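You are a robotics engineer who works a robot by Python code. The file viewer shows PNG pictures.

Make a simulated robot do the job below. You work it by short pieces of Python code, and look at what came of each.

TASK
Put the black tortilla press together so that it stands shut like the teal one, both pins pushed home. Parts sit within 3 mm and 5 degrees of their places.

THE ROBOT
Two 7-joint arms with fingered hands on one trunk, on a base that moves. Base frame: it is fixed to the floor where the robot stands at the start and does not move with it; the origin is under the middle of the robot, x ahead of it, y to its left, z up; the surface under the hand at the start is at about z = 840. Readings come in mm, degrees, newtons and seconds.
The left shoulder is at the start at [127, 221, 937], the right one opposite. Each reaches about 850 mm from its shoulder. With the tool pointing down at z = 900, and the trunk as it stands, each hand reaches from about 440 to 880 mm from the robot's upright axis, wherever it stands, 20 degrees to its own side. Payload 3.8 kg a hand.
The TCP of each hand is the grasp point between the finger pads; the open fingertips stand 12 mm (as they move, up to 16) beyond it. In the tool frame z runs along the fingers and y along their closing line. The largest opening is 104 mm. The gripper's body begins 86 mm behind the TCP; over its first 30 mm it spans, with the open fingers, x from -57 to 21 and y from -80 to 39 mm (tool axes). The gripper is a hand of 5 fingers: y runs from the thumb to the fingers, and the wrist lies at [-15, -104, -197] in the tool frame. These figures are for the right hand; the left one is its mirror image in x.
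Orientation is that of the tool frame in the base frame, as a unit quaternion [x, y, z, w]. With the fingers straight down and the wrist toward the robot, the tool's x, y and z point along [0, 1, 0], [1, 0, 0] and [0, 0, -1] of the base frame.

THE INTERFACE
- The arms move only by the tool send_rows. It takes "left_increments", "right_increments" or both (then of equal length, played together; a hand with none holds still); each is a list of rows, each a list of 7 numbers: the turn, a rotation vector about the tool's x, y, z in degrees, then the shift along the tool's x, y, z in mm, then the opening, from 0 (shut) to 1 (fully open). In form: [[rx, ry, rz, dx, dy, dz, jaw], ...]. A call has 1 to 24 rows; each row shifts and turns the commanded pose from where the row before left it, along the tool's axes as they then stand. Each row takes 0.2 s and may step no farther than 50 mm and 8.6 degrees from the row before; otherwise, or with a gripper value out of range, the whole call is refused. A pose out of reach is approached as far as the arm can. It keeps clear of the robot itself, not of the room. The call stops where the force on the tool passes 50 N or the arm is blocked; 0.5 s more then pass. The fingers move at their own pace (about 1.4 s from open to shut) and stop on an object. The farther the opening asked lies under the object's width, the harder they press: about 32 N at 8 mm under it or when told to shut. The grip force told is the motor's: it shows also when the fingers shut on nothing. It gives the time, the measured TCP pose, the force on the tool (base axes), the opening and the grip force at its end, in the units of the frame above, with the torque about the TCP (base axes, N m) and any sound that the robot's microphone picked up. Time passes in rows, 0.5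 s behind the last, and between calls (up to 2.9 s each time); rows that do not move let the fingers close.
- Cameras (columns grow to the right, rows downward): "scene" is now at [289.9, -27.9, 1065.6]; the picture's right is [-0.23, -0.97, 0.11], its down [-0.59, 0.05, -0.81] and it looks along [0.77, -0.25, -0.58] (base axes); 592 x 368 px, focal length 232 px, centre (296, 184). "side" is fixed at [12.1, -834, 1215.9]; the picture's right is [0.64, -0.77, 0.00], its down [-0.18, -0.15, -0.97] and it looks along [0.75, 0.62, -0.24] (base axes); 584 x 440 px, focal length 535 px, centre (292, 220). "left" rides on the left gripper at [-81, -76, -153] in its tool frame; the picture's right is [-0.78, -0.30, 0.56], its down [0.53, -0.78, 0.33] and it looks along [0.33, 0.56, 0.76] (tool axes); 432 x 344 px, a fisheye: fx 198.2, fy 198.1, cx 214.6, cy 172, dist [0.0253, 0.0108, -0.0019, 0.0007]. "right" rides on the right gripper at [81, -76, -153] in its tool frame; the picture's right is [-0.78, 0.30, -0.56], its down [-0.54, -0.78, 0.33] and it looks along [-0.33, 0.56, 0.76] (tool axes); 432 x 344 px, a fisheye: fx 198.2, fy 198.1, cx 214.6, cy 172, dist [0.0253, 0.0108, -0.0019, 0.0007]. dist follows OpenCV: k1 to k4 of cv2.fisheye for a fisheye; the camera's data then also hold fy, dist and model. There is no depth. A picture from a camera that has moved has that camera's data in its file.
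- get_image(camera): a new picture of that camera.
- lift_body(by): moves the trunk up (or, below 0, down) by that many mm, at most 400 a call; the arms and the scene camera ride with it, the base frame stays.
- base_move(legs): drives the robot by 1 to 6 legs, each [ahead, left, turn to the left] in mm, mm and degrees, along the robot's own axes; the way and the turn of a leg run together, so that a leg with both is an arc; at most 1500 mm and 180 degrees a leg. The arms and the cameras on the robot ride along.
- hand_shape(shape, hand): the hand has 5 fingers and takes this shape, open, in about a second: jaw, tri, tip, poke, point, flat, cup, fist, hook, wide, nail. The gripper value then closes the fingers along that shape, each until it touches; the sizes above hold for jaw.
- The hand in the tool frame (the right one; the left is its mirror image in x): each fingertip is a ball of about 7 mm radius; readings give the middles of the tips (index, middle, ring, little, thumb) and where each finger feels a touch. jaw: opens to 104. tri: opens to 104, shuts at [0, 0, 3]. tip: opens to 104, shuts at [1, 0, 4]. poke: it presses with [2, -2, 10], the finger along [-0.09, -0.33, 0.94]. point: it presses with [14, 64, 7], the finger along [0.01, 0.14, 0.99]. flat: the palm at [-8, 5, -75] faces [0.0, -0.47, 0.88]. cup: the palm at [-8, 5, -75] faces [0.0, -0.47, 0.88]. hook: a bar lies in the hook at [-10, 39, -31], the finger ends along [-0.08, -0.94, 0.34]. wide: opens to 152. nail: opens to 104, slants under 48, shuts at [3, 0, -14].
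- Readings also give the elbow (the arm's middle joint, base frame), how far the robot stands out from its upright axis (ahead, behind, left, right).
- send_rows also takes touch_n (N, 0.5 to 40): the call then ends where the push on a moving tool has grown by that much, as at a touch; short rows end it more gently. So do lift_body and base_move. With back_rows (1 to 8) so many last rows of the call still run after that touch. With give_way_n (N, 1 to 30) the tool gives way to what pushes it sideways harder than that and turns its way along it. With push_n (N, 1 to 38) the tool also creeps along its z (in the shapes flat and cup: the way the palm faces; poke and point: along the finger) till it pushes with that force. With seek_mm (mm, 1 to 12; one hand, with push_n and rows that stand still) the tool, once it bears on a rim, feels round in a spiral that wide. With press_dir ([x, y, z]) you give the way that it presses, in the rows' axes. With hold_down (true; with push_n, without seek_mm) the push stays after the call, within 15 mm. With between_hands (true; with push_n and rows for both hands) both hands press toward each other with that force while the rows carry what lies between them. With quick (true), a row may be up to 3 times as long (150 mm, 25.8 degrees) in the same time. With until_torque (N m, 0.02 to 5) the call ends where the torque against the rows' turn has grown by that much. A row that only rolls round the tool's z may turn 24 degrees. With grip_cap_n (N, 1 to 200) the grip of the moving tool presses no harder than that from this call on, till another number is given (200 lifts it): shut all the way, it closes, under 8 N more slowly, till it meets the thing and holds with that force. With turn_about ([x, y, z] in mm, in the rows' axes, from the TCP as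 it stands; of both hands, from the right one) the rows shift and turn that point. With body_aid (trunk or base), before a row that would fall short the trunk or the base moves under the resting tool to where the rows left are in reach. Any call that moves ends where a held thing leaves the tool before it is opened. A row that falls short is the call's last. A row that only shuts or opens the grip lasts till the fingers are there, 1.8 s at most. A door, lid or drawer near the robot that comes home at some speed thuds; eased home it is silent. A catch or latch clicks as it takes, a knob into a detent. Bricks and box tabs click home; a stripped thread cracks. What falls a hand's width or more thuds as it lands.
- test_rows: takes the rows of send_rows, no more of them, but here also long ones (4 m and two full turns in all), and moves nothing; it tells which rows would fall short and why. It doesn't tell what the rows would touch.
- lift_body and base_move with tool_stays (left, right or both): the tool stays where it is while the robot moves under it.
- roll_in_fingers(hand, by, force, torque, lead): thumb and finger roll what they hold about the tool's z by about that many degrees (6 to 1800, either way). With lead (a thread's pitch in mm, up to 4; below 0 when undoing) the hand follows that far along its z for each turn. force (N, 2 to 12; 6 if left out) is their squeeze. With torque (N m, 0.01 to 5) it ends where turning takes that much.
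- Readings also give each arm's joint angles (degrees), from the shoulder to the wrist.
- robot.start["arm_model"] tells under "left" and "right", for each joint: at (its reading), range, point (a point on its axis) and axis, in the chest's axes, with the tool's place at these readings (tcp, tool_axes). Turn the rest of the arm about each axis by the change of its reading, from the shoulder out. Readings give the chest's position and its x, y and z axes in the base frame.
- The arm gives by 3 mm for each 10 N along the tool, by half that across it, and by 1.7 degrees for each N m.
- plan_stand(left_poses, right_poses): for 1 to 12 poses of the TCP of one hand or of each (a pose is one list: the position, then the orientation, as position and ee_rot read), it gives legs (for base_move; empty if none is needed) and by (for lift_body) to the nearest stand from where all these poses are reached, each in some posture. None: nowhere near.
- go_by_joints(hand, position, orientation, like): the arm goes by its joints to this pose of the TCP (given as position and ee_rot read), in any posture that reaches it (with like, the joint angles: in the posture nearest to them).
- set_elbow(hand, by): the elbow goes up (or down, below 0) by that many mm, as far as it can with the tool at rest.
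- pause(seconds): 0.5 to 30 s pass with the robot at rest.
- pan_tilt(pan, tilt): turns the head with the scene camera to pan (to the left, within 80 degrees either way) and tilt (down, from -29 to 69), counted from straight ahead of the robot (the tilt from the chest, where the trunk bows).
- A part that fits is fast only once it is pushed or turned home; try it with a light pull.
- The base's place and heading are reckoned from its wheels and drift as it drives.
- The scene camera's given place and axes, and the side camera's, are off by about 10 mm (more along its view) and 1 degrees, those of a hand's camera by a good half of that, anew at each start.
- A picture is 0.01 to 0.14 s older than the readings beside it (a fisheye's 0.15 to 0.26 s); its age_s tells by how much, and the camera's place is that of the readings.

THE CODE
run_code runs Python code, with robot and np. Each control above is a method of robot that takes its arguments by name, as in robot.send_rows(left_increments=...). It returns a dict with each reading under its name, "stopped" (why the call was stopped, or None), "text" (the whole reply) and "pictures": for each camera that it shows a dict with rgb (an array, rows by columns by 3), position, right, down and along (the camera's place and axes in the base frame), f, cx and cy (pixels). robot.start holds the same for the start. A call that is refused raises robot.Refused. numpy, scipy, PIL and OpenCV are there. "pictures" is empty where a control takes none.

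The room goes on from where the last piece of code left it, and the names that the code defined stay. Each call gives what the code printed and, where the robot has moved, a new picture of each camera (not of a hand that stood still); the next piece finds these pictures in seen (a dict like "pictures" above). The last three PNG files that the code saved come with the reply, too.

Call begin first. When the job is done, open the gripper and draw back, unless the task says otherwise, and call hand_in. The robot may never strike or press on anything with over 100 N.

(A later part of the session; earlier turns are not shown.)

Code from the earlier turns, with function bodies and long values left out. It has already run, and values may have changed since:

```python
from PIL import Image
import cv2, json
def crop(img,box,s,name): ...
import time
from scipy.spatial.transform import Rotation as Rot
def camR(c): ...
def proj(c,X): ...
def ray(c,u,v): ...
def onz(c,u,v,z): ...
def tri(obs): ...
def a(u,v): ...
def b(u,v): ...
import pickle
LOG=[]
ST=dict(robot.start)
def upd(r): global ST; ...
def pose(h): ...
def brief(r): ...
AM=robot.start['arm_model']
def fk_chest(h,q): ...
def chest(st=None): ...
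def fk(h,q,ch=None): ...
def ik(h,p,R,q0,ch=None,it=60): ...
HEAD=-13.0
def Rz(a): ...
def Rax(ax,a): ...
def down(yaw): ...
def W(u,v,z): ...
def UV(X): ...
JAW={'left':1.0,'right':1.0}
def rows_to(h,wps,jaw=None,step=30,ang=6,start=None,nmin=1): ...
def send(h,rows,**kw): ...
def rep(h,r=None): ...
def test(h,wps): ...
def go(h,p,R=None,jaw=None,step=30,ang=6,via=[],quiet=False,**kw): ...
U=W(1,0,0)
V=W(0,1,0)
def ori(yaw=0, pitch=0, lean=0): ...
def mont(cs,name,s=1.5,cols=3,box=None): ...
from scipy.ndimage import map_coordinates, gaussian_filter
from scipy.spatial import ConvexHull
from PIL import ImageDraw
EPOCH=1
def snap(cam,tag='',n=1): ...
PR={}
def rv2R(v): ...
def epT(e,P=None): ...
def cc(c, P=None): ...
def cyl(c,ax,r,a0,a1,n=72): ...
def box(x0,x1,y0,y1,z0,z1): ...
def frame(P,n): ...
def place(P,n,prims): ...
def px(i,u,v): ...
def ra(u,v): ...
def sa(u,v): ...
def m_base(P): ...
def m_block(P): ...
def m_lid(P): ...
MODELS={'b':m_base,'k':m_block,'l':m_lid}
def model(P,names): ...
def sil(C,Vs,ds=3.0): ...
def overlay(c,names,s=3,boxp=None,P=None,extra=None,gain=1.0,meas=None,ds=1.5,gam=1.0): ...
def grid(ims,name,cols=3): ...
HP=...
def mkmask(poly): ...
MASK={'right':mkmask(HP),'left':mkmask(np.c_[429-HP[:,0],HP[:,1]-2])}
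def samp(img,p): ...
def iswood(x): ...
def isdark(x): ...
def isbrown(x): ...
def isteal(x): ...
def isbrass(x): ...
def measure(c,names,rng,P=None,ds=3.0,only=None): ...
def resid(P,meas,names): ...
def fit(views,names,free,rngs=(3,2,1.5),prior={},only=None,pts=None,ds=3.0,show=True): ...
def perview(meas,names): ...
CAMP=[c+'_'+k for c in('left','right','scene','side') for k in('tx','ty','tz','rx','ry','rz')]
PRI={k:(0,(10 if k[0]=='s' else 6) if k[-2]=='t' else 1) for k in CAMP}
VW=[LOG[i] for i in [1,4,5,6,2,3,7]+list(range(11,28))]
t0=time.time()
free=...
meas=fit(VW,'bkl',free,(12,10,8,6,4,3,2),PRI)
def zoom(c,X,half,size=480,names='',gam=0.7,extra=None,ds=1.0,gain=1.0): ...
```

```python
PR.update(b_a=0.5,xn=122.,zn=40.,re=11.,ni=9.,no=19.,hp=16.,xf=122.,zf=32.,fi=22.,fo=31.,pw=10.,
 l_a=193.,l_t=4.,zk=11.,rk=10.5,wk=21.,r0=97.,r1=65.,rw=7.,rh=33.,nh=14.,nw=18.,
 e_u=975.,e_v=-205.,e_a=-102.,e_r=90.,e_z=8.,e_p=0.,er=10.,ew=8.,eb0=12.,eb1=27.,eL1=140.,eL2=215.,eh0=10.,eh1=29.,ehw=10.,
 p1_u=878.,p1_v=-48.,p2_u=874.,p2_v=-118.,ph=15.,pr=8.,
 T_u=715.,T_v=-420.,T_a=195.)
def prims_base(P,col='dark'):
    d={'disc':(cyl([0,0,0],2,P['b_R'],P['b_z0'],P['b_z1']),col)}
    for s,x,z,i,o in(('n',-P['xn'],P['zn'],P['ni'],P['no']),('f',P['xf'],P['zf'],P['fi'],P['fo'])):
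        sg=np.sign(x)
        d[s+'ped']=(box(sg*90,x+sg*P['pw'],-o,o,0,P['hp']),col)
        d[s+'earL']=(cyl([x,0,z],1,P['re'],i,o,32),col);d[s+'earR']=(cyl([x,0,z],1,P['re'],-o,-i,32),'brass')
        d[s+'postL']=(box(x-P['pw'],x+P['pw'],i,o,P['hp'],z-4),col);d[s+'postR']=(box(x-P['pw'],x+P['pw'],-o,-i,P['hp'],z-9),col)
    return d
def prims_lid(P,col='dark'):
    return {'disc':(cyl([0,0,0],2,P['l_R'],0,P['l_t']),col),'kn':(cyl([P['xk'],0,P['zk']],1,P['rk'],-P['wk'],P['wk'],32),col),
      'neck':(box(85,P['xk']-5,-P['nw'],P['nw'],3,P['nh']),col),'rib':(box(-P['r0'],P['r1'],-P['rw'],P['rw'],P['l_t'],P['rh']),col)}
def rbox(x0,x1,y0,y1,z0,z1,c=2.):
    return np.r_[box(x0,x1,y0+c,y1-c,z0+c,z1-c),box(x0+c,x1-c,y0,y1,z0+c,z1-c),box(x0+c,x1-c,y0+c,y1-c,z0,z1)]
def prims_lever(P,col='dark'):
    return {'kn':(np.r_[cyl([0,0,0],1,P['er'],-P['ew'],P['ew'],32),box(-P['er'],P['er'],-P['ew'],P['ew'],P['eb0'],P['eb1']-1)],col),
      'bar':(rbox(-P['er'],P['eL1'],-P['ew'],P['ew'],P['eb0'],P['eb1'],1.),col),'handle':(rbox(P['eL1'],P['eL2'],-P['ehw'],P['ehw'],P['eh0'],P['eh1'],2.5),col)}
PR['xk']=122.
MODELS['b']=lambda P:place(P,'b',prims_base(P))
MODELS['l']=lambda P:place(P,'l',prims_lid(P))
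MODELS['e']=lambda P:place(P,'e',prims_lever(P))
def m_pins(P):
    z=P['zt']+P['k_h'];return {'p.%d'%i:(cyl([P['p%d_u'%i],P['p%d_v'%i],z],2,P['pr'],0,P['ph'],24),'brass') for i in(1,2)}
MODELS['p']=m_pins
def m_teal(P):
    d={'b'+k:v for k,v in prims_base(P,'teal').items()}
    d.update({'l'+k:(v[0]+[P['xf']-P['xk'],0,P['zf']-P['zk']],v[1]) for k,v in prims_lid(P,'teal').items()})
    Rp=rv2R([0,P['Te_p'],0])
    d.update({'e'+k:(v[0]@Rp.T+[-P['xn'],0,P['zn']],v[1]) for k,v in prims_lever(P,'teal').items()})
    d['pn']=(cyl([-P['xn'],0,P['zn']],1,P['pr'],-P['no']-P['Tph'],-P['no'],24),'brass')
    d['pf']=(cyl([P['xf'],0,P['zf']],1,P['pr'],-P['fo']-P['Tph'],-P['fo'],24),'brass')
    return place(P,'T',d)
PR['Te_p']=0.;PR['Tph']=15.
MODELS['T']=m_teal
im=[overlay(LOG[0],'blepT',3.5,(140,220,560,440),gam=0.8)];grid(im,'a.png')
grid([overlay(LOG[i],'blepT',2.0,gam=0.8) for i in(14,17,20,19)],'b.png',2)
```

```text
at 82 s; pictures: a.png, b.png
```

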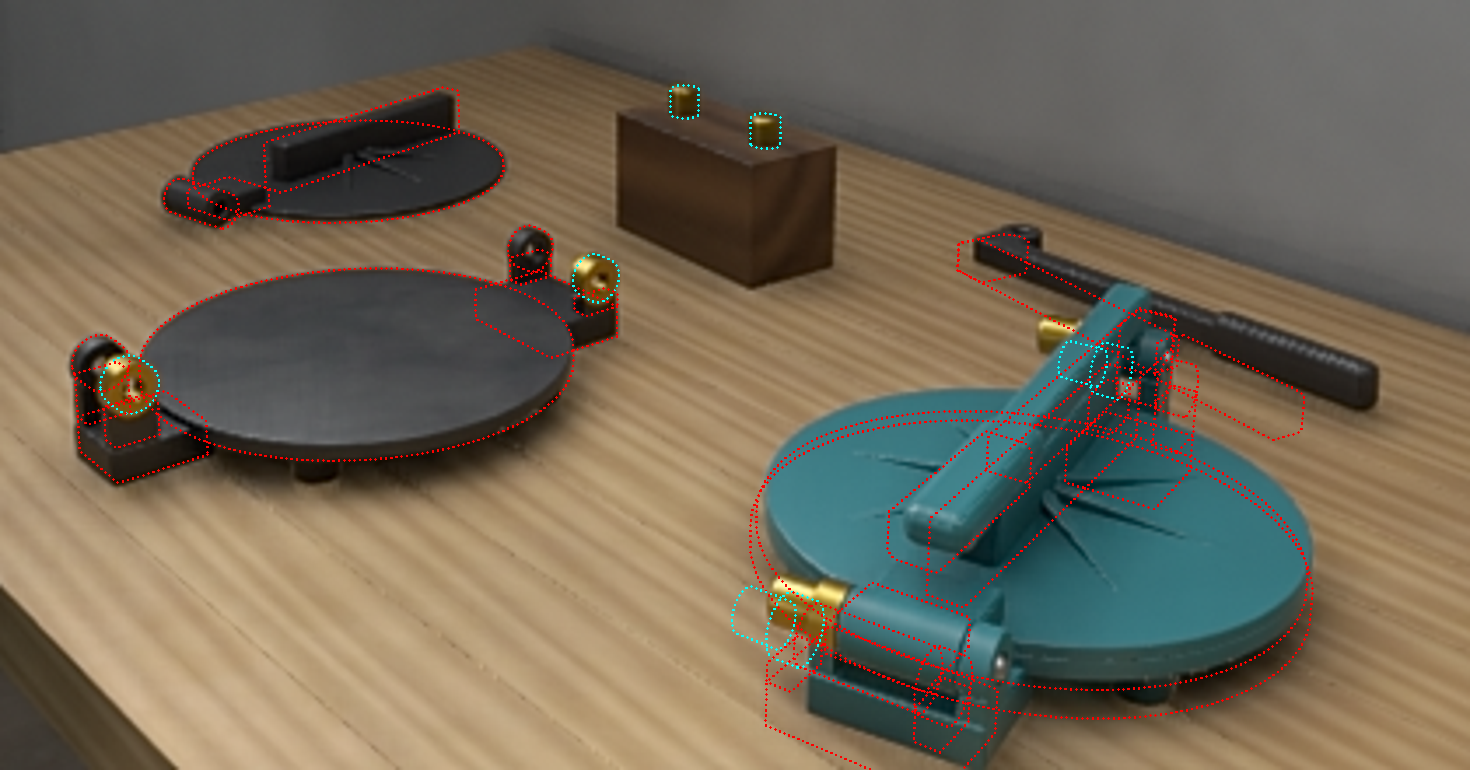

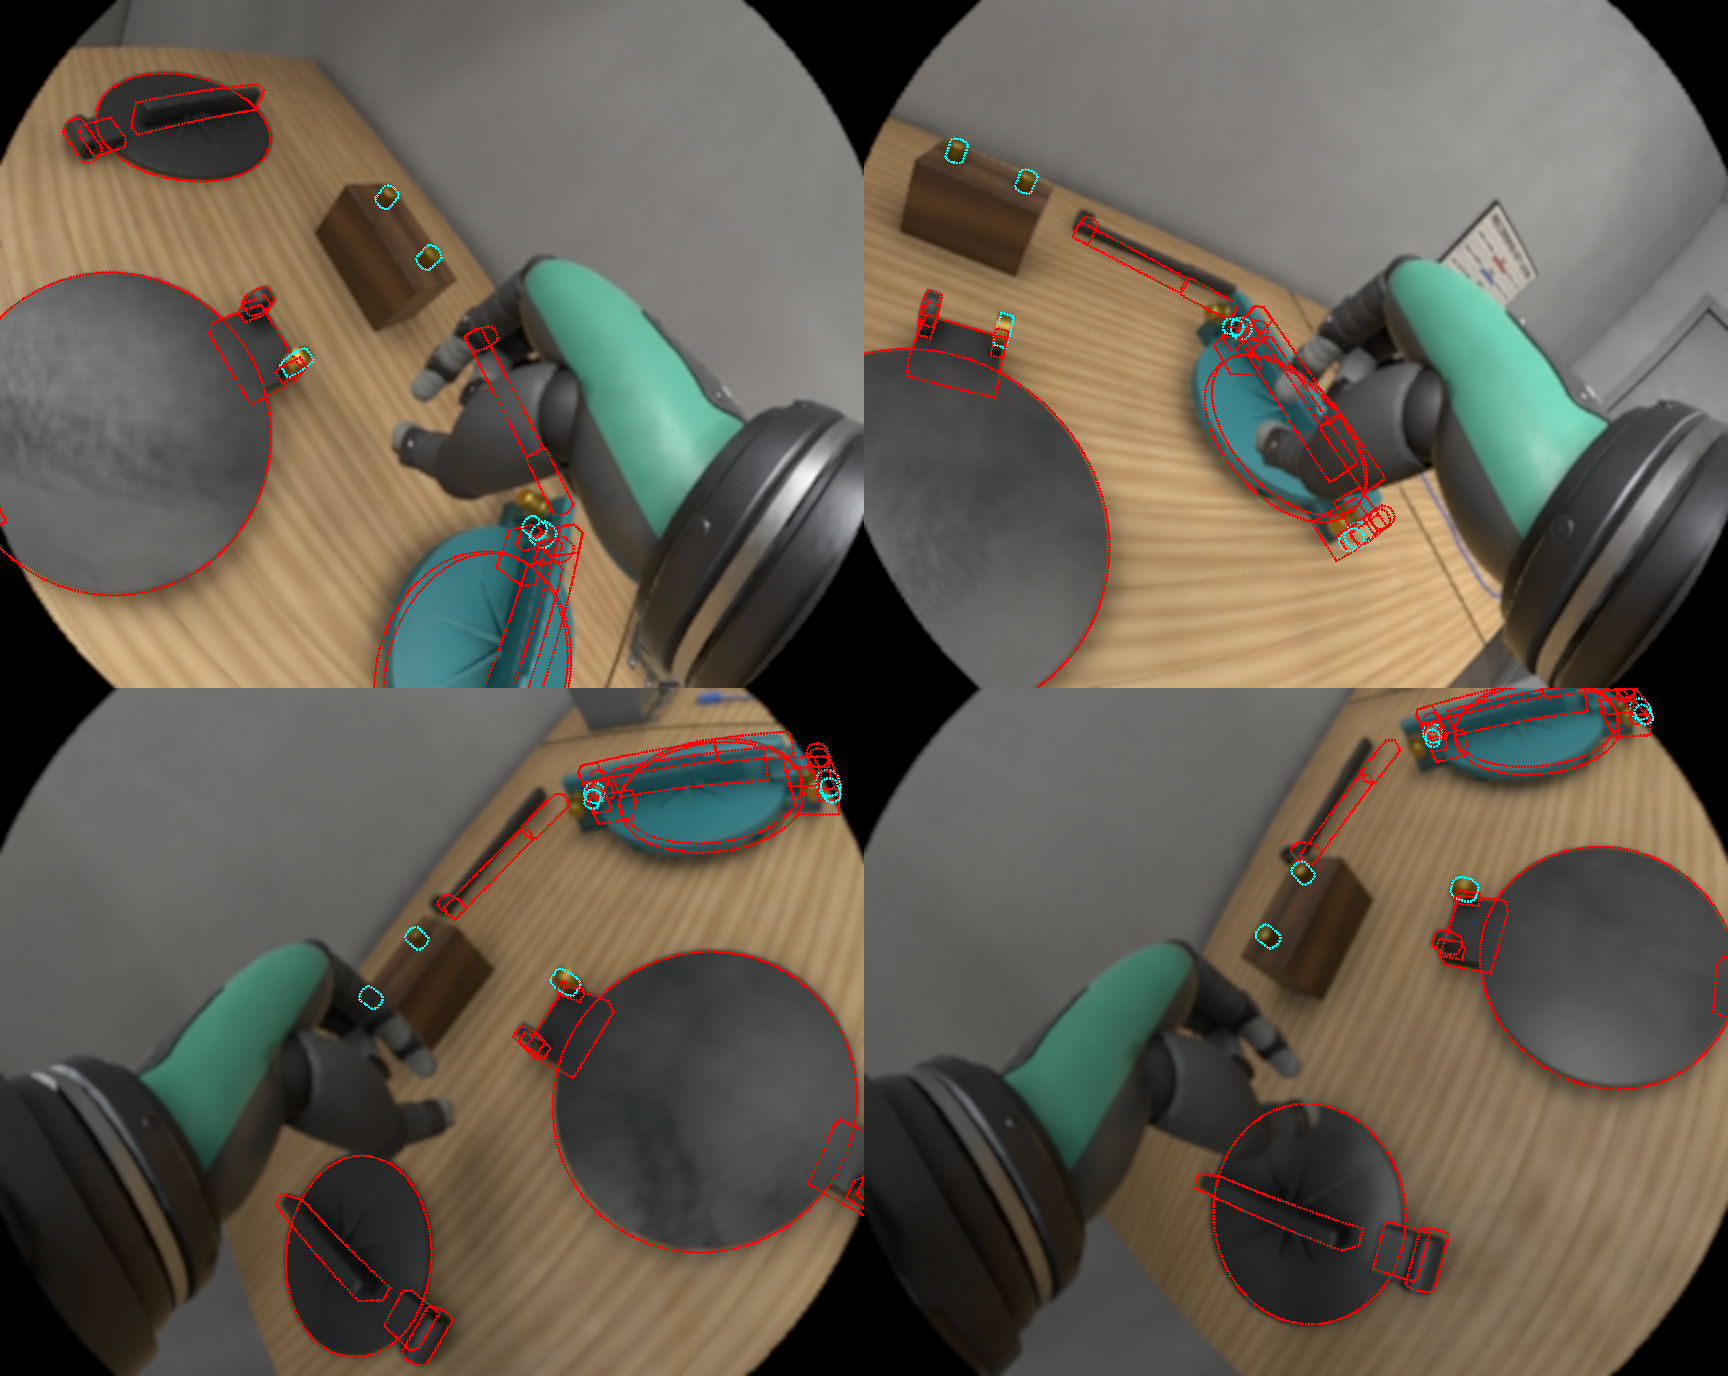

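```python
_measure0=measure
def measure(c,names,rng,P=None,ds=3.0,only=None):
    P=P or PR;out=_measure0(c,names,rng,P,ds,only);C=cc(c,P);M=model(P,names);polys={}
    for k,(Vs,cl) in M.items():
        r=sil(C,Vs,2.0)
        if r is not None and len(r[3])>2:polys[k]=(r[3].astype(np.float32),np.linalg.norm(Vs.mean(0)-C['position']))
    res=[]
    for (c_,k,I,J,T,m,n) in out:
        Vs,cl=M[k];p=proj(C,Vs[I]*(1-T)+Vs[J]*T)+n*0.9;good=np.ones(len(p),bool)
        for k2,(pl,d2) in polys.items():
            if k2==k:continue
            if cl=='brass' and M[k2][1]!='brass' and k in polys and (d2>polys[k][1] or k2.endswith('ped') or k2.endswith('box') or k2.endswith('disc') or k2.endswith('postR')):continue
            lo,hi=pl.min(0),pl.max(0)
            for i in np.where(good&(p>lo).all(1)&(p<hi).all(1))[0]:
                if cv2.pointPolygonTest(pl,(float(p[i,0]),float(p[i,1])),False)>0:good[i]=False
        if good.any():res.append((c_,k,I[good],J[good],T[good],m[good],n[good]))
    return res
def vparams(views,st=0.7,sr=0.1):
    ks=[];pri={}
    for c in views:
        if c['cam']=='side':continue
        for k in('tx','ty','tz','rx','ry','rz'):
            n='v%d_%s'%(c['id'],k);PR.setdefault(n,0.);ks.append(n);pri[n]=(0,st if k[0]=='t' else sr)
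    return ks,pri
def fit(views,names,free,rngs=(3,2,1.5),prior={},only=None,pts=None,ds=3.0,show=True,vp=False,sig=0.5):
    free=list(free);prior=dict(prior)
    if vp:
        ks,pri=vparams(views,*([] if vp is True else vp));free+=ks;prior.update(pri)
    x00=np.array([PR[k] for k in free])
    for rng in rngs:
        meas=sum([measure(c,names,rng,only=only,ds=ds) for c in views],[])
        vid=np.concatenate([np.full(len(m[2]),m[0]['id']) for m in meas]) if meas else np.zeros(0)
        def fun(P):
            r=resid(P,meas,names)
            if pts: r=r+[pts(P)]
            return np.concatenate(r)
        x=np.array([PR[k] for k in free])
        mu=np.array([prior[k][0] if k in prior else x00[i] for i,k in enumerate(free)]);sg=np.array([prior[k][1] if k in prior else 10. for k in free])
        r=fun(PR);Jm=np.zeros((len(r),len(x)));isv=lambda k:k[0]=='v' and k[1].isdigit()
        for i,k in enumerate(free):
            if isv(k) and not pts:continue
            P=dict(PR);P[k]+=1e-3;Jm[:,i]=(fun(P)-r)/1e-3
        if vp and not pts:
            for suf in('tx','ty','tz','rx','ry','rz'):
                P=dict(PR)
                for k in free:
                    if isv(k) and k.endswith(suf):P[k]+=1e-3
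                d=(fun(P)-r)/1e-3
                for i,k in enumerate(free):
                    if isv(k) and k.endswith(suf):Jm[:,i]=d*(vid==int(k[1:].split('_')[0]))
        dx=np.zeros(len(x));sc=max(0.3,rng/5)
        for it in range(12):
            rr=r+Jm@dx;w=1/(1+(rr/sc)**2)/sig**2
            A=Jm.T@(Jm*w[:,None])+np.diag(1/sg**2);dx=-np.linalg.solve(A,Jm.T@(w*r)+(x-mu)/sg**2)
        PR.update(zip(free,map(float,x+dx)))
    r=fun(PR);sd=np.sqrt(np.diag(np.linalg.inv(A)))
    if show:
        print('n',len(r),'mad',np.median(np.abs(r)).round(3))
        print('  '.join('%s=%.2f(%.2f)'%(k,PR[k],s) for k,s in zip(free,sd) if not isv(k)))
    return meas
PR.update(T_u=733.,T_v=-412.,T_a=193.,e_u=990.,e_v=-205.,e_a=-97.,eL2=230.)
t0=time.time()
fit(VW,'T',['T_u','T_v','T_a'],(8,5,3));fit(VW,'e',['e_u','e_v','e_a','eL2'],(6,4,3))
GEO='b_u b_v b_a b_R b_z1 b_z0 xn zn re ni no hp xf zf fi fo pw k_u k_v k_a k_lu k_lv k_h l_u l_v l_a l_R l_t xk zk rk wk r0 r1 rw rh e_u e_v e_a e_z e_p er ew eb0 eb1 eL1 eL2 eh0 eh1 ehw p1_u p1_v p2_u p2_v ph pr T_u T_v T_a Te_p Tph'.split()
pri=dict(PRI);pri.update({k:(PR[k],3) for k in GEO})
BI=[c+'_bias' for c in('left','right','scene','side')]
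meas=fit(VW,'bklepT',CAMP+BI+GEO+['zt','ep0_x','ep0_y','ep0_a'],(3,2,1.5,1.2),pri,vp=True,ds=2.0);perview(meas,'bklepT');print(time.time()-t0)
print(np.std([[PR['v%d_%s'%(c['id'],k)] for k in('tx','ty','tz','rx','ry','rz')] for c in VW if c['cam']!='side'],0))
grid([overlay(LOG[0],'blepT',3.5,(140,220,560,440),gam=0.8)],'a.png')
grid([overlay(LOG[i],'blepT',2.0,gam=0.8) for i in(14,17,20,19)],'b.png',2)
```

```text
n 1308 mad 0.491
T_u=733.02(0.08)  T_v=-409.10(0.07)  T_a=200.07(0.06)
n 1032 mad 0.45
e_u=991.36(0.19)  e_v=-199.32(0.17)  e_a=-92.77(0.10)  eL2=229.27(0.71)
n 11930 mad 0.123
left_tx=-0.40(0.47)  left_ty=6.81(0.51)  left_tz=-7.78(0.55)  left_rx=-0.46(0.05)  left_ry=0.15(0.05)  left_rz=-0.24(0.05)  right_tx=6.91(0.47)  right_ty=2.34(0.50)  right_tz=3.92(0.56)  right_rx=-0.70(0.05)  right_ry=-0.43(0.05)  right_rz=-0.10(0.05)  scene_tx=-8.96(0.66)  scene_ty=-0.17(0.72)  scene_tz=13.87(0.65)  scene_rx=0.76(0.05)  scene_ry=-0.13(0.07)  scene_rz=-1.00(0.06)  side_tx=-5.74(1.10)  side_ty=2.94(0.78)  side_tz=-8.22(1.12)  side_rx=0.51(0.03)  side_ry=-0.03(0.07)  side_rz=0.45(0.03)  left_bias=-0.13(0.03)  right_bias=-0.10(0.02)  scene_bias=-0.03(0.03)  side_bias=0.08(0.05)  b_u=614.80(0.45)  b_v=-115.99(0.38)  b_a=0.78(0.06)  b_R=100.32(0.13)  b_z1=19.79(0.13)  b_z0=13.38(0.17)  xn=122.04(0.16)  zn=41.34(0.18)  re=10.86(0.05)  ni=9.44(0.15)  no=19.03(0.07)  hp=15.34(0.18)  xf=122.08(0.17)  zf=31.92(0.15)  fi=21.29(0.09)  fo=30.59(0.07)  pw=11.17(0.10)  k_u=874.96(0.57)  k_v=-83.68(0.49)  k_a=-3.42(0.11)  k_lu=29.47(0.11)  k_lv=59.46(0.10)  k_h=69.00(0.16)  l_u=783.50(0.59)  l_v=164.41(0.56)  l_a=191.61(0.08)  l_R=99.63(0.15)  l_t=3.33(0.15)  xk=121.58(0.21)  zk=9.75(0.16)  rk=11.42(0.13)  wk=20.18(0.11)  r0=91.05(0.34)  r1=65.00(3.00)  rw=7.16(0.14)  rh=29.79(0.22)  e_u=989.49(0.80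)  e_v=-199.60(0.60)  e_a=-94.67(0.22)  e_z=7.98(0.27)  e_p=-1.41(0.11)  er=10.44(0.16)  ew=7.33(0.12)  eb0=12.74(0.33)  eb1=25.79(0.20)  eL1=142.71(0.55)  eL2=226.15(0.40)  eh0=12.14(0.42)  eh1=25.40(0.36)  ehw=10.65(0.16)  p1_u=877.73(0.60)  p1_v=-48.52(0.50)  p2_u=873.35(0.59)  p2_v=-118.34(0.49)  ph=14.34(0.18)  pr=8.12(0.07)  T_u=732.51(0.56)  T_v=-408.59(0.54)  T_a=199.92(0.09)  Te_p=-0.19(0.10)  Tph=14.77(0.26)  zt=841.20(0.65)  ep0_x=-0.17(0.53)  ep0_y=-0.33(0.56)  ep0_a=-0.09(0.06)
{(1, 'scene'): (466, 0.13), (4, 'scene'): (451, 0.15), (5, 'scene'): (466, 0.14), (6, 'scene'): (360, 0.13), (2, 'right'): (459, 0.12), (3, 'left'): (445, 0.12), (7, 'right'): (468, 0.17), (11, 'right'): (556, 0.1), (12, 'right'): (523, 0.1), (13, 'right'): (472, 0.11), (14, 'right'): (611, 0.12), (15, 'right'): (507, 0.1), (16, 'right'): (547, 0.1), (17, 'right'): (518, 0.13), (18, 'left'): (439, 0.16), (19, 'left'): (601, 0.12), (20, 'left'): (678, 0.1), (21, 'left'): (561, 0.12), (22, 'left'): (513, 0.15), (23, 'left'): (499, 0.13), (24, 'left'): (416, 0.1), (25, 'scene'): (501, 0.14), (26, 'side'): (480, 0.13), (27, 'left'): (393, 0.14)}
61.14213562011719
[0.58 0.56 0.51 0.05 0.05 0.05]
at 82 s; pictures: a.png, b.png
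```

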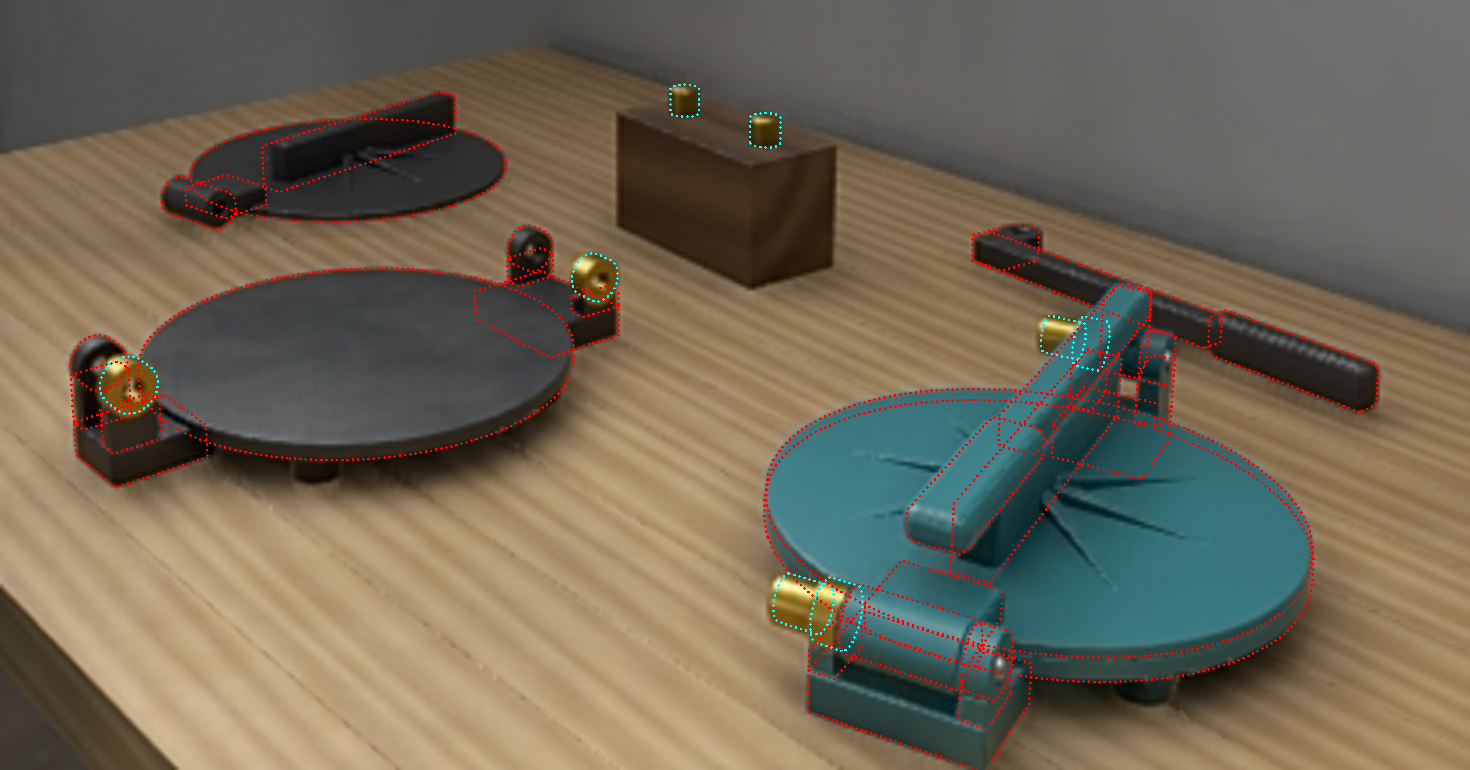

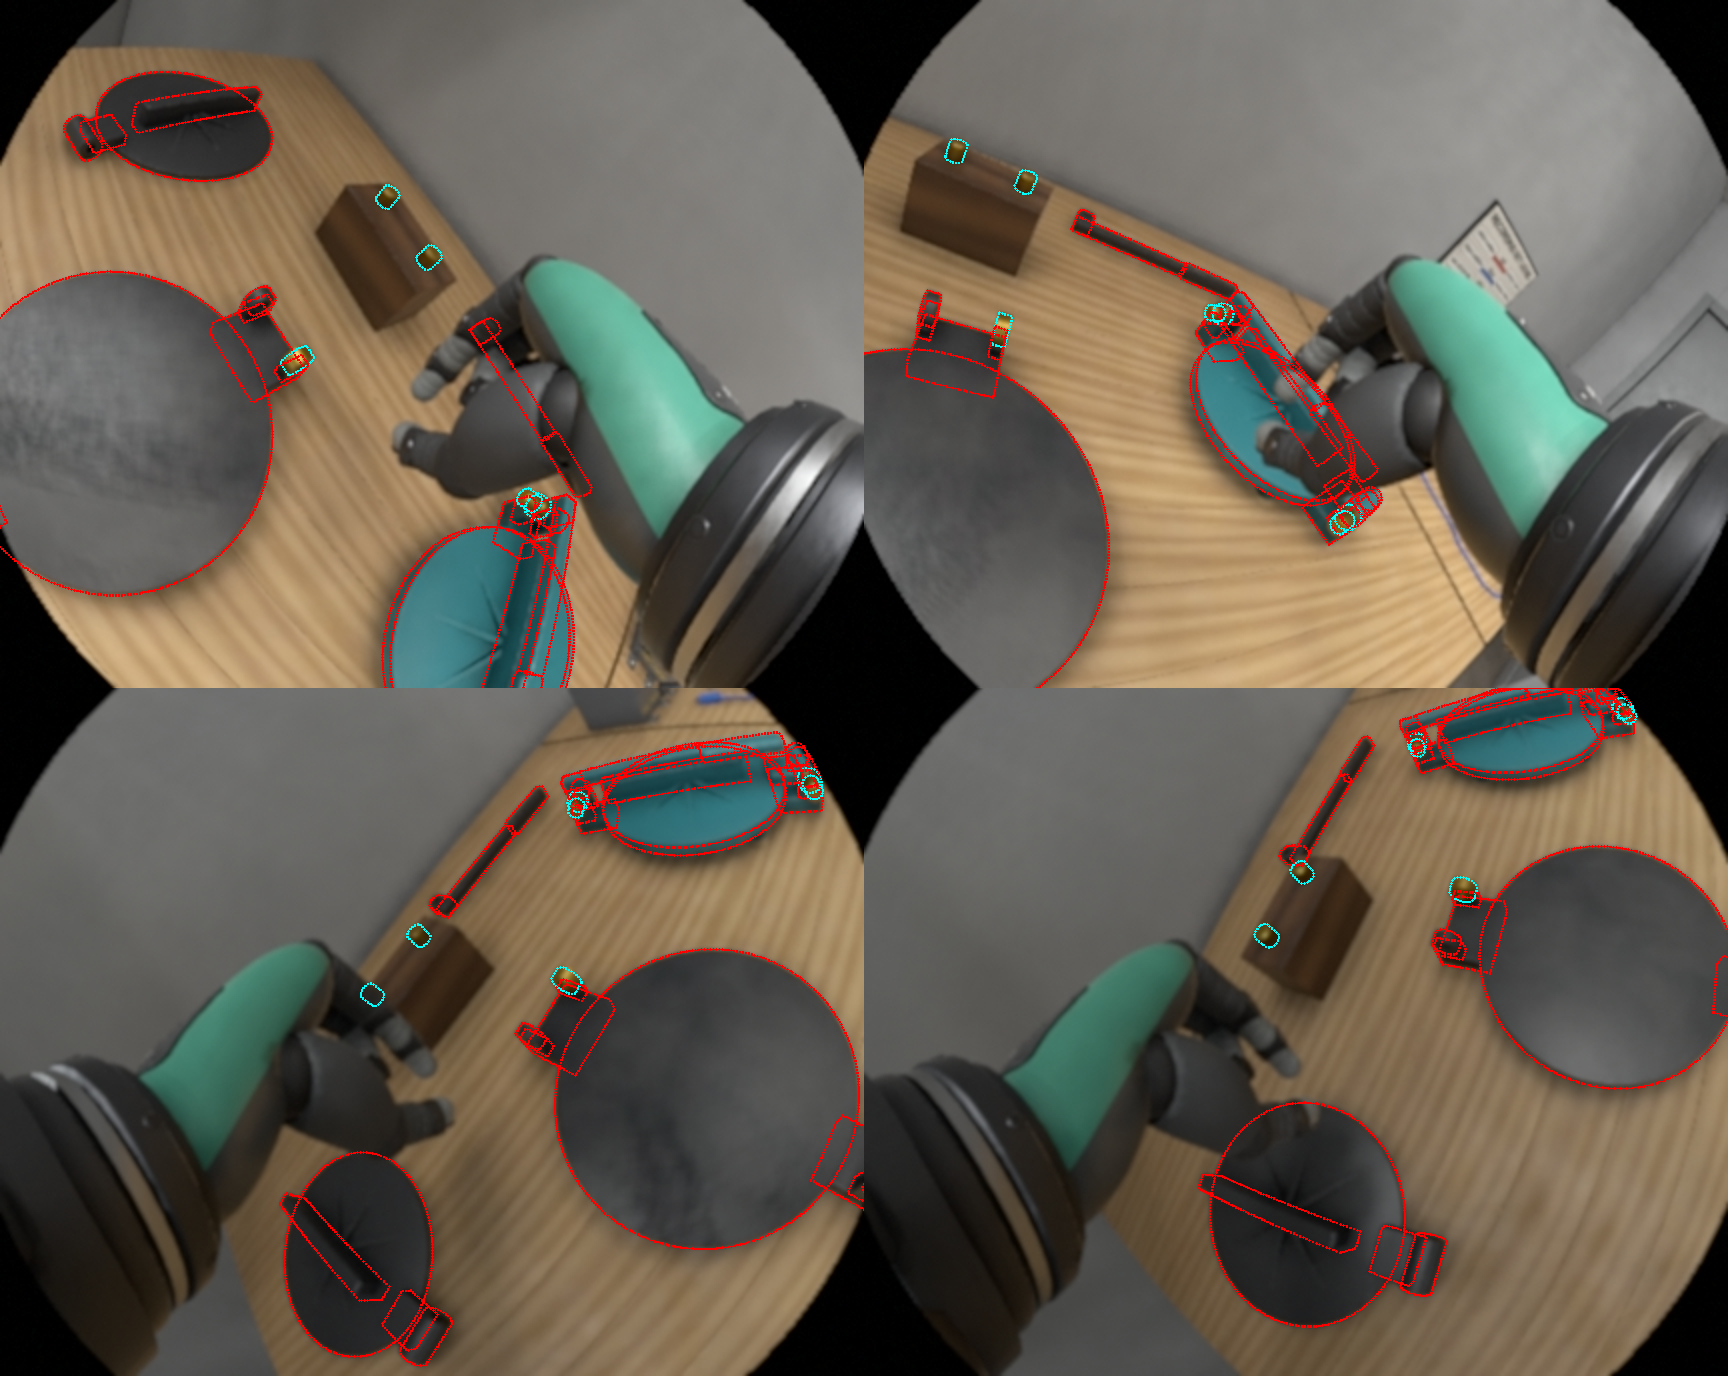

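```python
pickle.dump(PR,open('PR1.pkl','wb'))
rs=np.random.RandomState(0)
def ikall(h,p,R,n=25,ch=None,top=3):
    rg=np.array(AM[h]['range']);res=[]
    for i in range(n):
        q,e,m,pts=ik(h,p,R,rs.uniform(rg[:,0]*0.9,rg[:,1]*0.9) if i else ST[h+'_joint angles'],ch)
        if e<2 and not any(np.abs(q-r[1]).max()<30 for r in res):res.append((m,q,UV(pts[3])))
    res.sort(key=lambda r:-r[0]);return res[:top]
def show(h,uvz,R,**k):
    res=ikall(h,W(*uvz),R,**k)
    if not res:print('   none')
    for m,q,el in res:print('   m%.0f'%m,np.round(q),'elbow',np.round(el))
for name,uvz,y in[('lid',(775,162,860),101.6),('lid',(775,162,860),-78.4),('base',(624,-116,881),-89.2),('base',(624,-116,881),90.8),('mid',(600,150,860),-120),('mid',(600,150,860),60)]:
    print(name,y);show('left',uvz,ori(y))
print('right');show('right',(624,-116,881),ori(90.8))
print(ST['left_joint angles'])
```

```text
lid 101.6
   none
lid -78.4
   none
base -89.2
   m47 [ 95.  24. -89.  65. -64.  64. 124.] elbow [ 372.  182. 1096.]
   m42 [ 83.  22. -68.  65.  98. -73. -53.] elbow [ 366.  174. 1051.]
   m37 [ 78.  19. -58.  65. -91.  78. 128.] elbow [ 363.  163. 1029.]
base 90.8
   m7 [ 103.  -13. -111.   37.  -95.  108.  -43.] elbow [ 371.    1. 1127.]
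   m4 [  99.  -11. -100.   37.   73. -111.  136.] elbow [ 373.    5. 1112.]
mid -120
   m15 [ 90.  39. -82.  47. -62. 100.  70.] elbow [ 337.  251. 1084.]
   m14 [  87.   38.  -75.   47.  113. -101. -109.] elbow [ 337.  250. 1074.]
   m8 [106.  -8. 120.  47.  81. 107.  26.] elbow [ 386.   78. 1137.]
mid 60
   m26 [ 108.   48. -111.   99. -121.   89.  -65.] elbow [ 309.  291. 1142.]
   m18 [ 93.  50. -92.  99.  50. -97. 110.] elbow [ 302.  297. 1096.]
   m12 [  38.   -7.    2.   99.  -40. -103.   43.] elbow [257.  57. 880.]
right
   m41 [ 96.  18. -91.  60. -62.  64. 122.] elbow [ 375. -414. 1100.]
   m38 [100.  18. -98.  60. 126. -61. -60.] elbow [ 376. -413. 1117.]
   m38 [ 81.  15. -62.  60.  92. -77. -54.] elbow [ 367. -400. 1040.]
[103.9, 82.2, -70.6, 117.1, 73.8, -72.1, 37.0]
at 82 s; pictures: none, as the robot has not moved
```

```python
cp0,cR0=chest();rb=np.array([*ST['robot x, y, heading'][:2],0]);hd0=ST['robot x, y, heading'][2]
print(UV(rb))
def ch_at(u,v,hd=0,dz=0):
    Rr=Rz(HEAD+hd-hd0);return W(u,v,0)+Rr@(cp0-rb)+[0,0,dz],Rr@cR0
def ori_ins(al,pitch=0,yaw=0): return Rz(yaw)@Rax(V,-pitch)@Rax(U,90-al)@down(HEAD)
for st in [(150,-126,0),(170,-126,0),(170,-126,15),(170,-200,15)]:
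    ch=ch_at(*st);print('STAND',st)
    for name,h,uvz,R in[('lidpick+',"left",(775,162,860),ori(101.6)),('lidplace',"left",(624,-116,881),ori(-89.2)),
        ('pin y45','right',(878,-48,918),ori(45,0,-45)),('pin y90','right',(878,-48,918),ori(90,0,-45)),('ins','right',(737,-200,873),ori_ins(45)),('lever','right',(960,-370,853),ori(-4.7))]:
        print(name);show(h,uvz,R,ch=ch,n=10,top=2)
```

```text
[  33.47 -126.31    0.  ]
STAND (150, -126, 0)
lidpick+
   m14 [ 103.   24. -110.   55. -104.  101.  -49.] elbow [ 487.  187. 1127.]
   m9 [  98.   26.  -99.   55.   66. -106.  130.] elbow [ 485.  192. 1106.]
lidplace
   m44 [ 80.  39. -73. 100.  95. -65. -34.] elbow [ 444.  253. 1047.]
   m33 [ 110.   38. -110.  100.  -60.   45.  139.] elbow [ 454.  251. 1157.]
pin y45
   m10 [ 105.  -12. -115.   42. -123.   49. -162.] elbow [ 487. -261. 1132.]
pin y90
   m31 [ 97.   8. -95.  54.  93. -28. -62.] elbow [ 499. -364. 1102.]
   m31 [ 90.   8. -82.  54. -99.  34. 117.] elbow [ 496. -363. 1076.]
ins
   m38 [  99.   52. -109.  101. -110.   16. -102.] elbow [ 406. -564. 1109.]
   m38 [ 32.  15. -12. 101.  45. -68.  33.] elbow [ 339. -420.  869.]
lever
   none
STAND (170, -126, 0)
lidpick+
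   m9 [ 100.   30. -102.   64.   70. -106.  134.] elbow [ 497.  213. 1116.]
   m7 [  61.  -16.   18.   64.  -64. -108.   79.] elbow [467.  22. 965.]
lidplace
   m39 [ 80.  41. -74. 105.  94. -64. -31.] elbow [ 458.  263. 1048.]
   m4 [-60. 143.  59. 105. 128. -38. -44.] elbow [ 469.  247. 1193.]
pin y45
   m17 [ 88.  -6. -80.  52.  24. -63.   8.] elbow [ 509. -289. 1068.]
   m14 [ 108.   -9. -117.   52. -124.   51. -156.] elbow [ 510. -277. 1149.]
pin y90
   m33 [  81.   10.  -68.   63. -115.   42.  122.] elbow [ 507. -374. 1039.]
   m21 [ 66.  -2. -36.  63.  42. -56. -73.] elbow [ 481. -321.  978.]
ins
   m38 [  54.   51.  -54.  106. -118.   39. -119.] elbow [ 379. -560.  986.]
   m38 [ 91.  56. -99. 106.  64. -21.  79.] elbow [ 409. -576. 1087.]
lever
   none
STAND (170, -126, 15)
lidpick+
   m16 [  98.   -5. -106.   28. -109.   99.  -61.] elbow [ 462.  124. 1103.]
   m12 [  93.   -4.  -86.   28.   50. -103.  116.] elbow [ 461.  126. 1087.]
lidplace
   m41 [ 82.  18. -76.  90.  95. -68. -39.] elbow [ 420.  233. 1040.]
   m32 [ 88.  19. -83.  90. -78.  63. 140.] elbow [ 424.  239. 1068.]
pin y45
   m44 [ 96.  21. -93.  76.  32. -69.  23.] elbow [ 575. -328. 1101.]
   m25 [ 59.   2. -34.  76. -11. -76. -15.] elbow [ 509. -259.  947.]
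pin y90
   m34 [  80.   37.  -70.   84. -121.   41.  138.] elbow [ 551. -415. 1045.]
   m31 [ 51.   8. -17.  84.  33. -67. -72.] elbow [ 497. -306.  922.]
ins
   m26 [  73.   81.  -82.  118. -125.   21.  -95.] elbow [ 419. -584. 1092.]
   m21 [-45. 106.  29. 118.  33. -12. 118.] elbow [ 442. -570. 1156.]
lever
   m52 [ 70.  41. -42.  54.  42. -63.  23.] elbow [ 533. -444. 1025.]
   m26 [  95.   48.  -96.   54. -107.   48. -146.] elbow [ 541. -463. 1102.]
STAND (170, -200, 15)
lidpick+
   m20 [  98.    3. -107.   29. -110.   95.  -66.] elbow [ 457.   88. 1105.]
   m15 [  92.    3.  -84.   29.   47. -100.  111.] elbow [ 455.   90. 1085.]
lidplace
   m45 [ 104.   29. -102.   93.  -58.   54.  127.] elbow [ 400.  210. 1134.]
   m44 [ 81.  29. -73.  93.  99. -71. -46.] elbow [ 391.  204. 1042.]
pin y45
   m28 [ 88.   5. -80.  59.  23. -71.  15.] elbow [ 560. -322. 1067.]
   m7 [ 62. -16. -24.  59. -27. -70. -16.] elbow [ 488. -252.  974.]
pin y90
   m47 [ 80.  24. -68.  74.  53. -43. -39.] elbow [ 563. -422. 1038.]
   m29 [  84.   25.  -75.   74. -124.   41.  143.] elbow [ 567. -426. 1053.]
ins
   m27 [  27.   52.  -26.  117. -135.   48. -108.] elbow [ 417. -593.  946.]
   m27 [ 42.  63. -45. 117.  44. -39.  84.] elbow [ 440. -617. 1003.]
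lever
   m53 [ 86.  41. -77.  55.  57. -57.  40.] elbow [ 552. -504. 1071.]
   m48 [ 70.  33. -40.  55.  33. -67.  29.] elbow [ 544. -479. 1014.]
at 82 s; pictures: none, as the robot has not moved
```

```python
C=cc(LOG[5])
print('rear legs',onz(C,385/2.5,875/2.5,0),onz(C,945/2.5,785/2.5,0),onz(C,990/2.5,780/2.5,0))
C=cc(LOG[11]);C2=cc(LOG[12])
print('base front',[np.round(onz(C,u/3,v/3,z)) for z in(200,300) for u,v in[(20,780),(180,830),(300,905),(338,960)]])
print('table corners',onz(cc(LOG[25]),20,327,841),onz(cc(LOG[25]),182,151,841),onz(cc(LOG[25]),417,152,841),onz(cc(LOG[25]),584,326,841))
grid([overlay(LOG[i],'',2.0,gam=0.6) for i in(7,3)],'a.png',2)
```

```text
rear legs [460.84 295.53   0.  ] [ 471.4  -572.24    0.  ] [ 469.1  -661.49    0.  ]
base front [array([205., 130., 200.]), array([ 272., -110.,  200.]), array([ 251., -310.,  200.]), array([ 191., -394.,  200.]), array([235.,  98., 300.]), array([ 295., -117.,  300.]), array([ 276., -296.,  300.]), array([ 223., -371.,  300.])]
table corners [406.76 330.77 841.  ] [1061.15  334.21  841.  ] [1081.37 -611.86  841.  ] [ 419.09 -613.35  841.  ]
at 82 s; pictures: a.png
```

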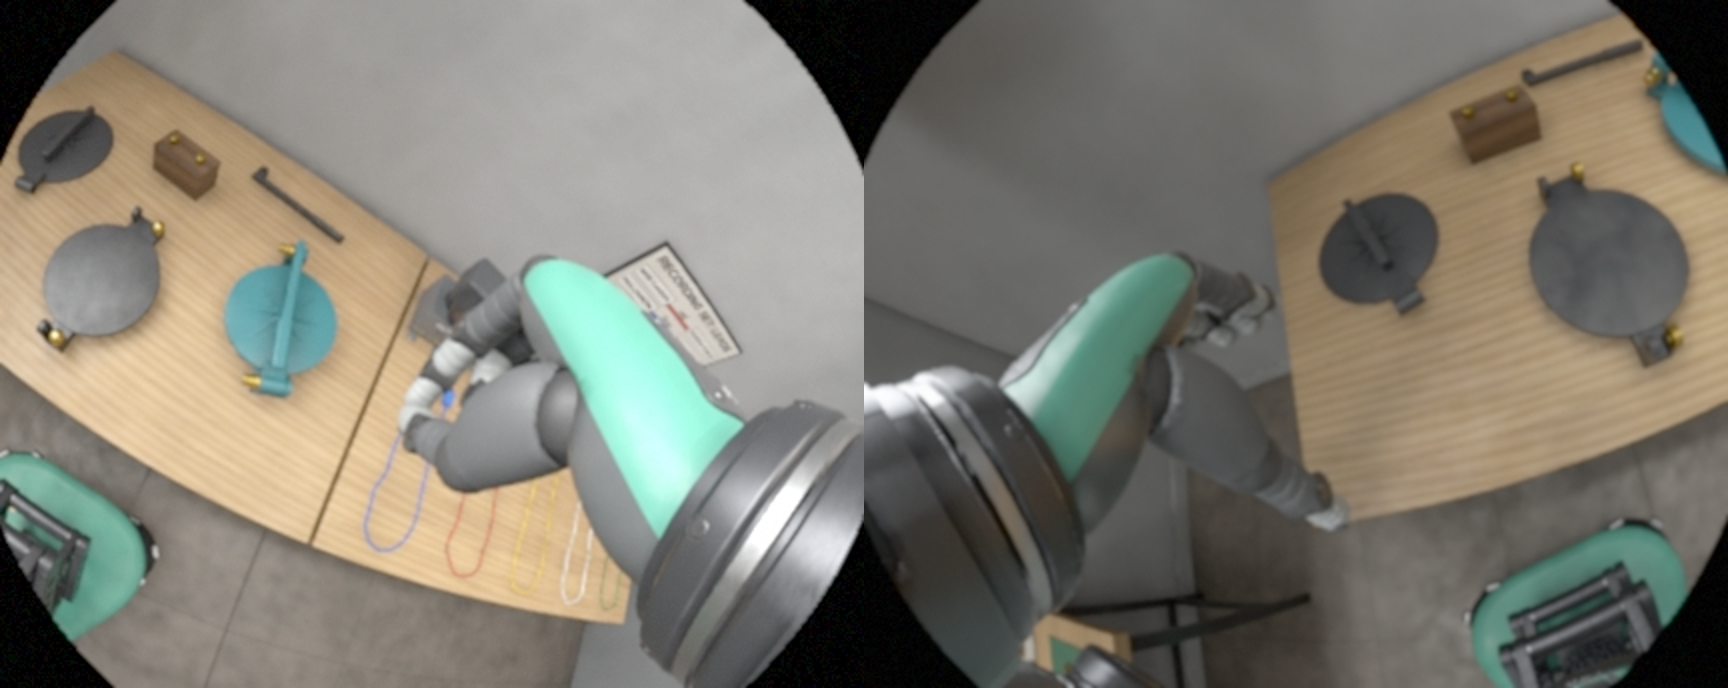

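```python
def drive_to(u,v,hd):
    global EPOCH
    x,y,h=ST['robot x, y, heading'];d=Rz(-h)@(W(u,v,0)-[x,y,0]);dh=HEAD+hd-h
    legs=[[float(d[0]),float(d[1]),0.]]
    if abs(dh)>0.5: legs.append([0.,0.,float(dh)])
    r=upd(robot.base_move(legs=legs));EPOCH+=1
    for k in 'xya':PR['ep%d_%s'%(EPOCH,k)]=PR['ep%d_%s'%(EPOCH-1,k)]
    print('stop',r['stopped'],UV([*r['robot x, y, heading'][:2],0]),r['robot x, y, heading'][2]-HEAD,[k for k in r if k not in robot.start]);return r
drive_to(160,-160,12)
upd(robot.pan_tilt(pan=-5,tilt=35));upd(robot.pause(seconds=0.6))
vs=[snap(k,'ep2',3) for k in('scene','left','right')]
EP=lambda:['ep%d_%s'%(EPOCH,k) for k in 'xya']
meas=fit(vs,'bklepT',EP(),(8,5,3,1.5),vp=True);perview(meas,'bklepT')
rep('left');rep('right')
```

```text
stop None [ 160.39 -159.51    0.  ] 12.1 []
n 1002 mad 0.14
ep2_x=-0.51(0.47)  ep2_y=-0.52(0.49)  ep2_a=-0.01(0.06)
{(31, 'scene'): (423, 0.14), (32, 'left'): (184, 0.12), (33, 'right'): (395, 0.15)}
left uvz [ 603.06  270.7  1081.  ] F [ 0.09 -0.39 -0.5 ] T [0.03 0.01 0.01] w 10.7 g 0.0 q [104.  82. -71. 117.  74. -72.  37.] | stop: None
right uvz [ 738.81 -334.17 1079.7 ] F [ 0.08  0.53 -0.9 ] T [-0.01  0.03  0.04] w 13.6 g 0.1 q [-51. 103.  82. 118.  74. -70.  44.] | stop: None
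at 86 s; pictures: scene, right, left, side
```

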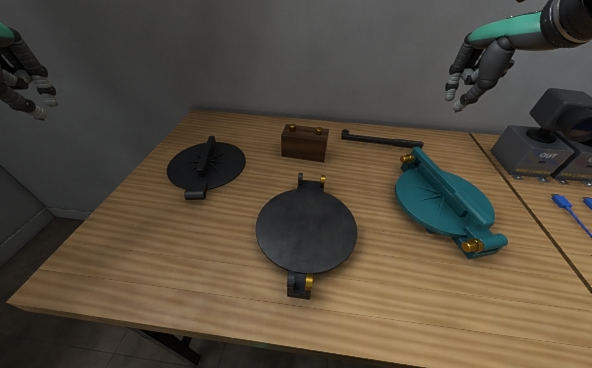

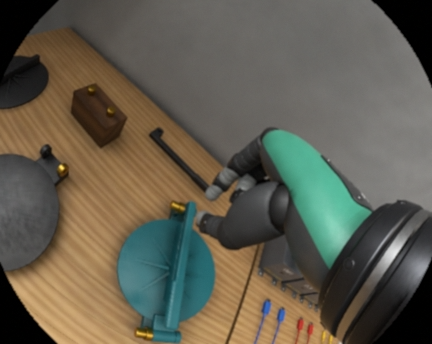

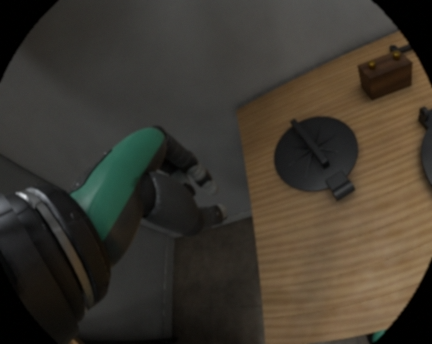

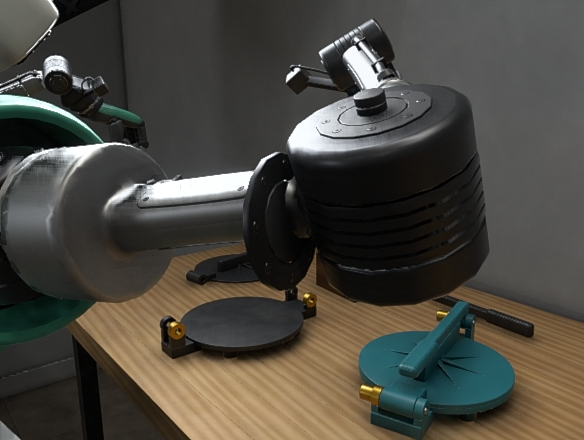

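```python
def Wp(*X):
    X=np.array(X[0] if len(X)==1 else X,float);A,t=epT(EPOCH);return A.T@(X-t)
def UVp(X):
    A,t=epT(EPOCH);return A@np.array(X,float)+t
def gj(h,p,R,like=None):
    kw=dict(hand=h,position=[float(x) for x in p],orientation=[float(x) for x in Rot.from_matrix(R).as_quat()])
    if like is not None:kw['like']=[float(x) for x in like]
    r=upd(robot.go_by_joints(**kw));rep(h,r);return r
show('right',(700,-420,1100),ori(10,10,0),top=5)
show('left',(775,162,960),ori(101.6),top=5)
print(test('left',[(Wp(740,200,1000),ori(50)),(Wp(775,162,960),ori(101.6)),(Wp(775,162,860),ori(101.6)),(Wp(775,162,960),ori(101.6)),(Wp(680,60,980),ori(0)),(Wp(624,-116,960),ori(-89.2)),(Wp(624,-116,881),ori(-89.2))]))
```

```text
m22 [ 99.  92. -61. 122.  80. -75.  33.] elbow [ 339. -649. 1135.]
   m22 [  76.   93.  -38.  122.  -99.   73. -147.] elbow [ 336. -650. 1140.]
   m22 [ 47. 100. -12. 122.  85. -67.  34.] elbow [ 321. -650. 1172.]
   m22 [-13.  88.  53. 122.  79. -77.  33.] elbow [ 345. -648. 1125.]
   m22 [  13.   86.   28.  122. -102.   78. -148.] elbow [ 349. -647. 1117.]
   m10 [ 108.    3. -107.   32. -105.  105.  -67.] elbow [ 457.  115. 1156.]
   m7 [ 104.    4.  -93.   32.   60. -108.  111.] elbow [ 458.  118. 1142.]
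   m1 [ 88. -22.  28.  32. 108. 105. -97.] elbow [ 460.   32. 1090.]
   m1 [  88.  -22.   30.   32.  -73. -105.   83.] elbow [ 460.   30. 1091.]
   m1 [  94.    1.  -55.   32.   20. -114.  103.] elbow [ 460.  108. 1106.]
every row is in reach
left fingertips at the last pose, as now bent (base frame): [[580.0, -265.0, 877.0], [592.0, -250.0, 928.0], [608.0, -250.0, 937.0], [619.0, -252.0, 943.0], [585.0, -238.0, 878.0]]
at 86 s; pictures: scene, side
```

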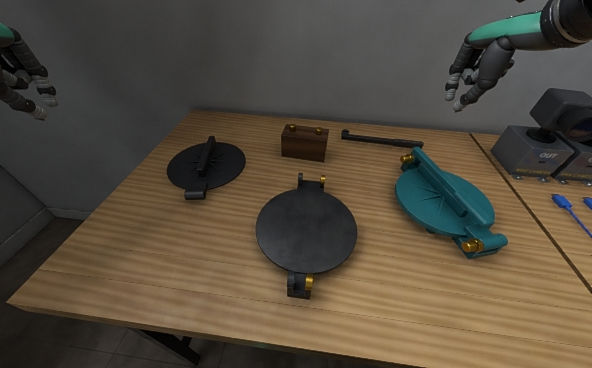

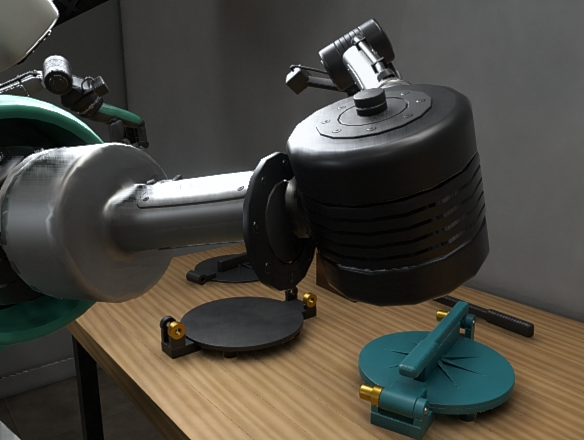

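```python
gj('right',Wp(700,-420,1100),ori(10,10,0),like=[85,88,-50,122,80,-75,33])
upd(robot.hand_shape(shape='jaw',hand='left'));JAW['left']=0.45
pl,Rl=frame(PR,'l');gp=pl+Rl@[8,0,19.5];print(gp)
go('left',Wp(gp+[0,0,80]),ori(101.6),via=[(Wp(740,200,1000),ori(50))])
upd(robot.pause(seconds=0.6));cL=snap('left','overlid',3)
print(ST['left_fingertips'])
grid([overlay(cL,'l',3,gam=0.7)],'a.png')
```

```text
right uvz [ 701.98 -420.47 1100.9 ] F [ 0.53 -0.08  0.7 ] T [-0.    0.05  0.04] w 13.6 g 0.1 q [ 67.  94. -29. 122.  81. -73.  33.] | stop: None
[775.67 162.8  860.7 ]
left uvz [775.83 162.49 940.5 ] F [ 0.55 -0.18 -0.1 ] T [ 0.05 -0.01  0.02] w 46.9 g 0.1 q [ 100.    5.  -83.   34.   50. -110.  111.] | stop: None
    left joints allow a turn about the tool's z of [170.0, 0.0]
   err [-0.31 -0.84 -0.2 ] 0.35
[[-5.6, 30.1, 3.6], [10.3, 31.0, 4.0], [26.5, 30.7, -0.1], [41.8, 33.4, -11.6], [0.7, -30.4, 2.7]]
at 97 s; pictures: scene, right, left, side, a.png
```

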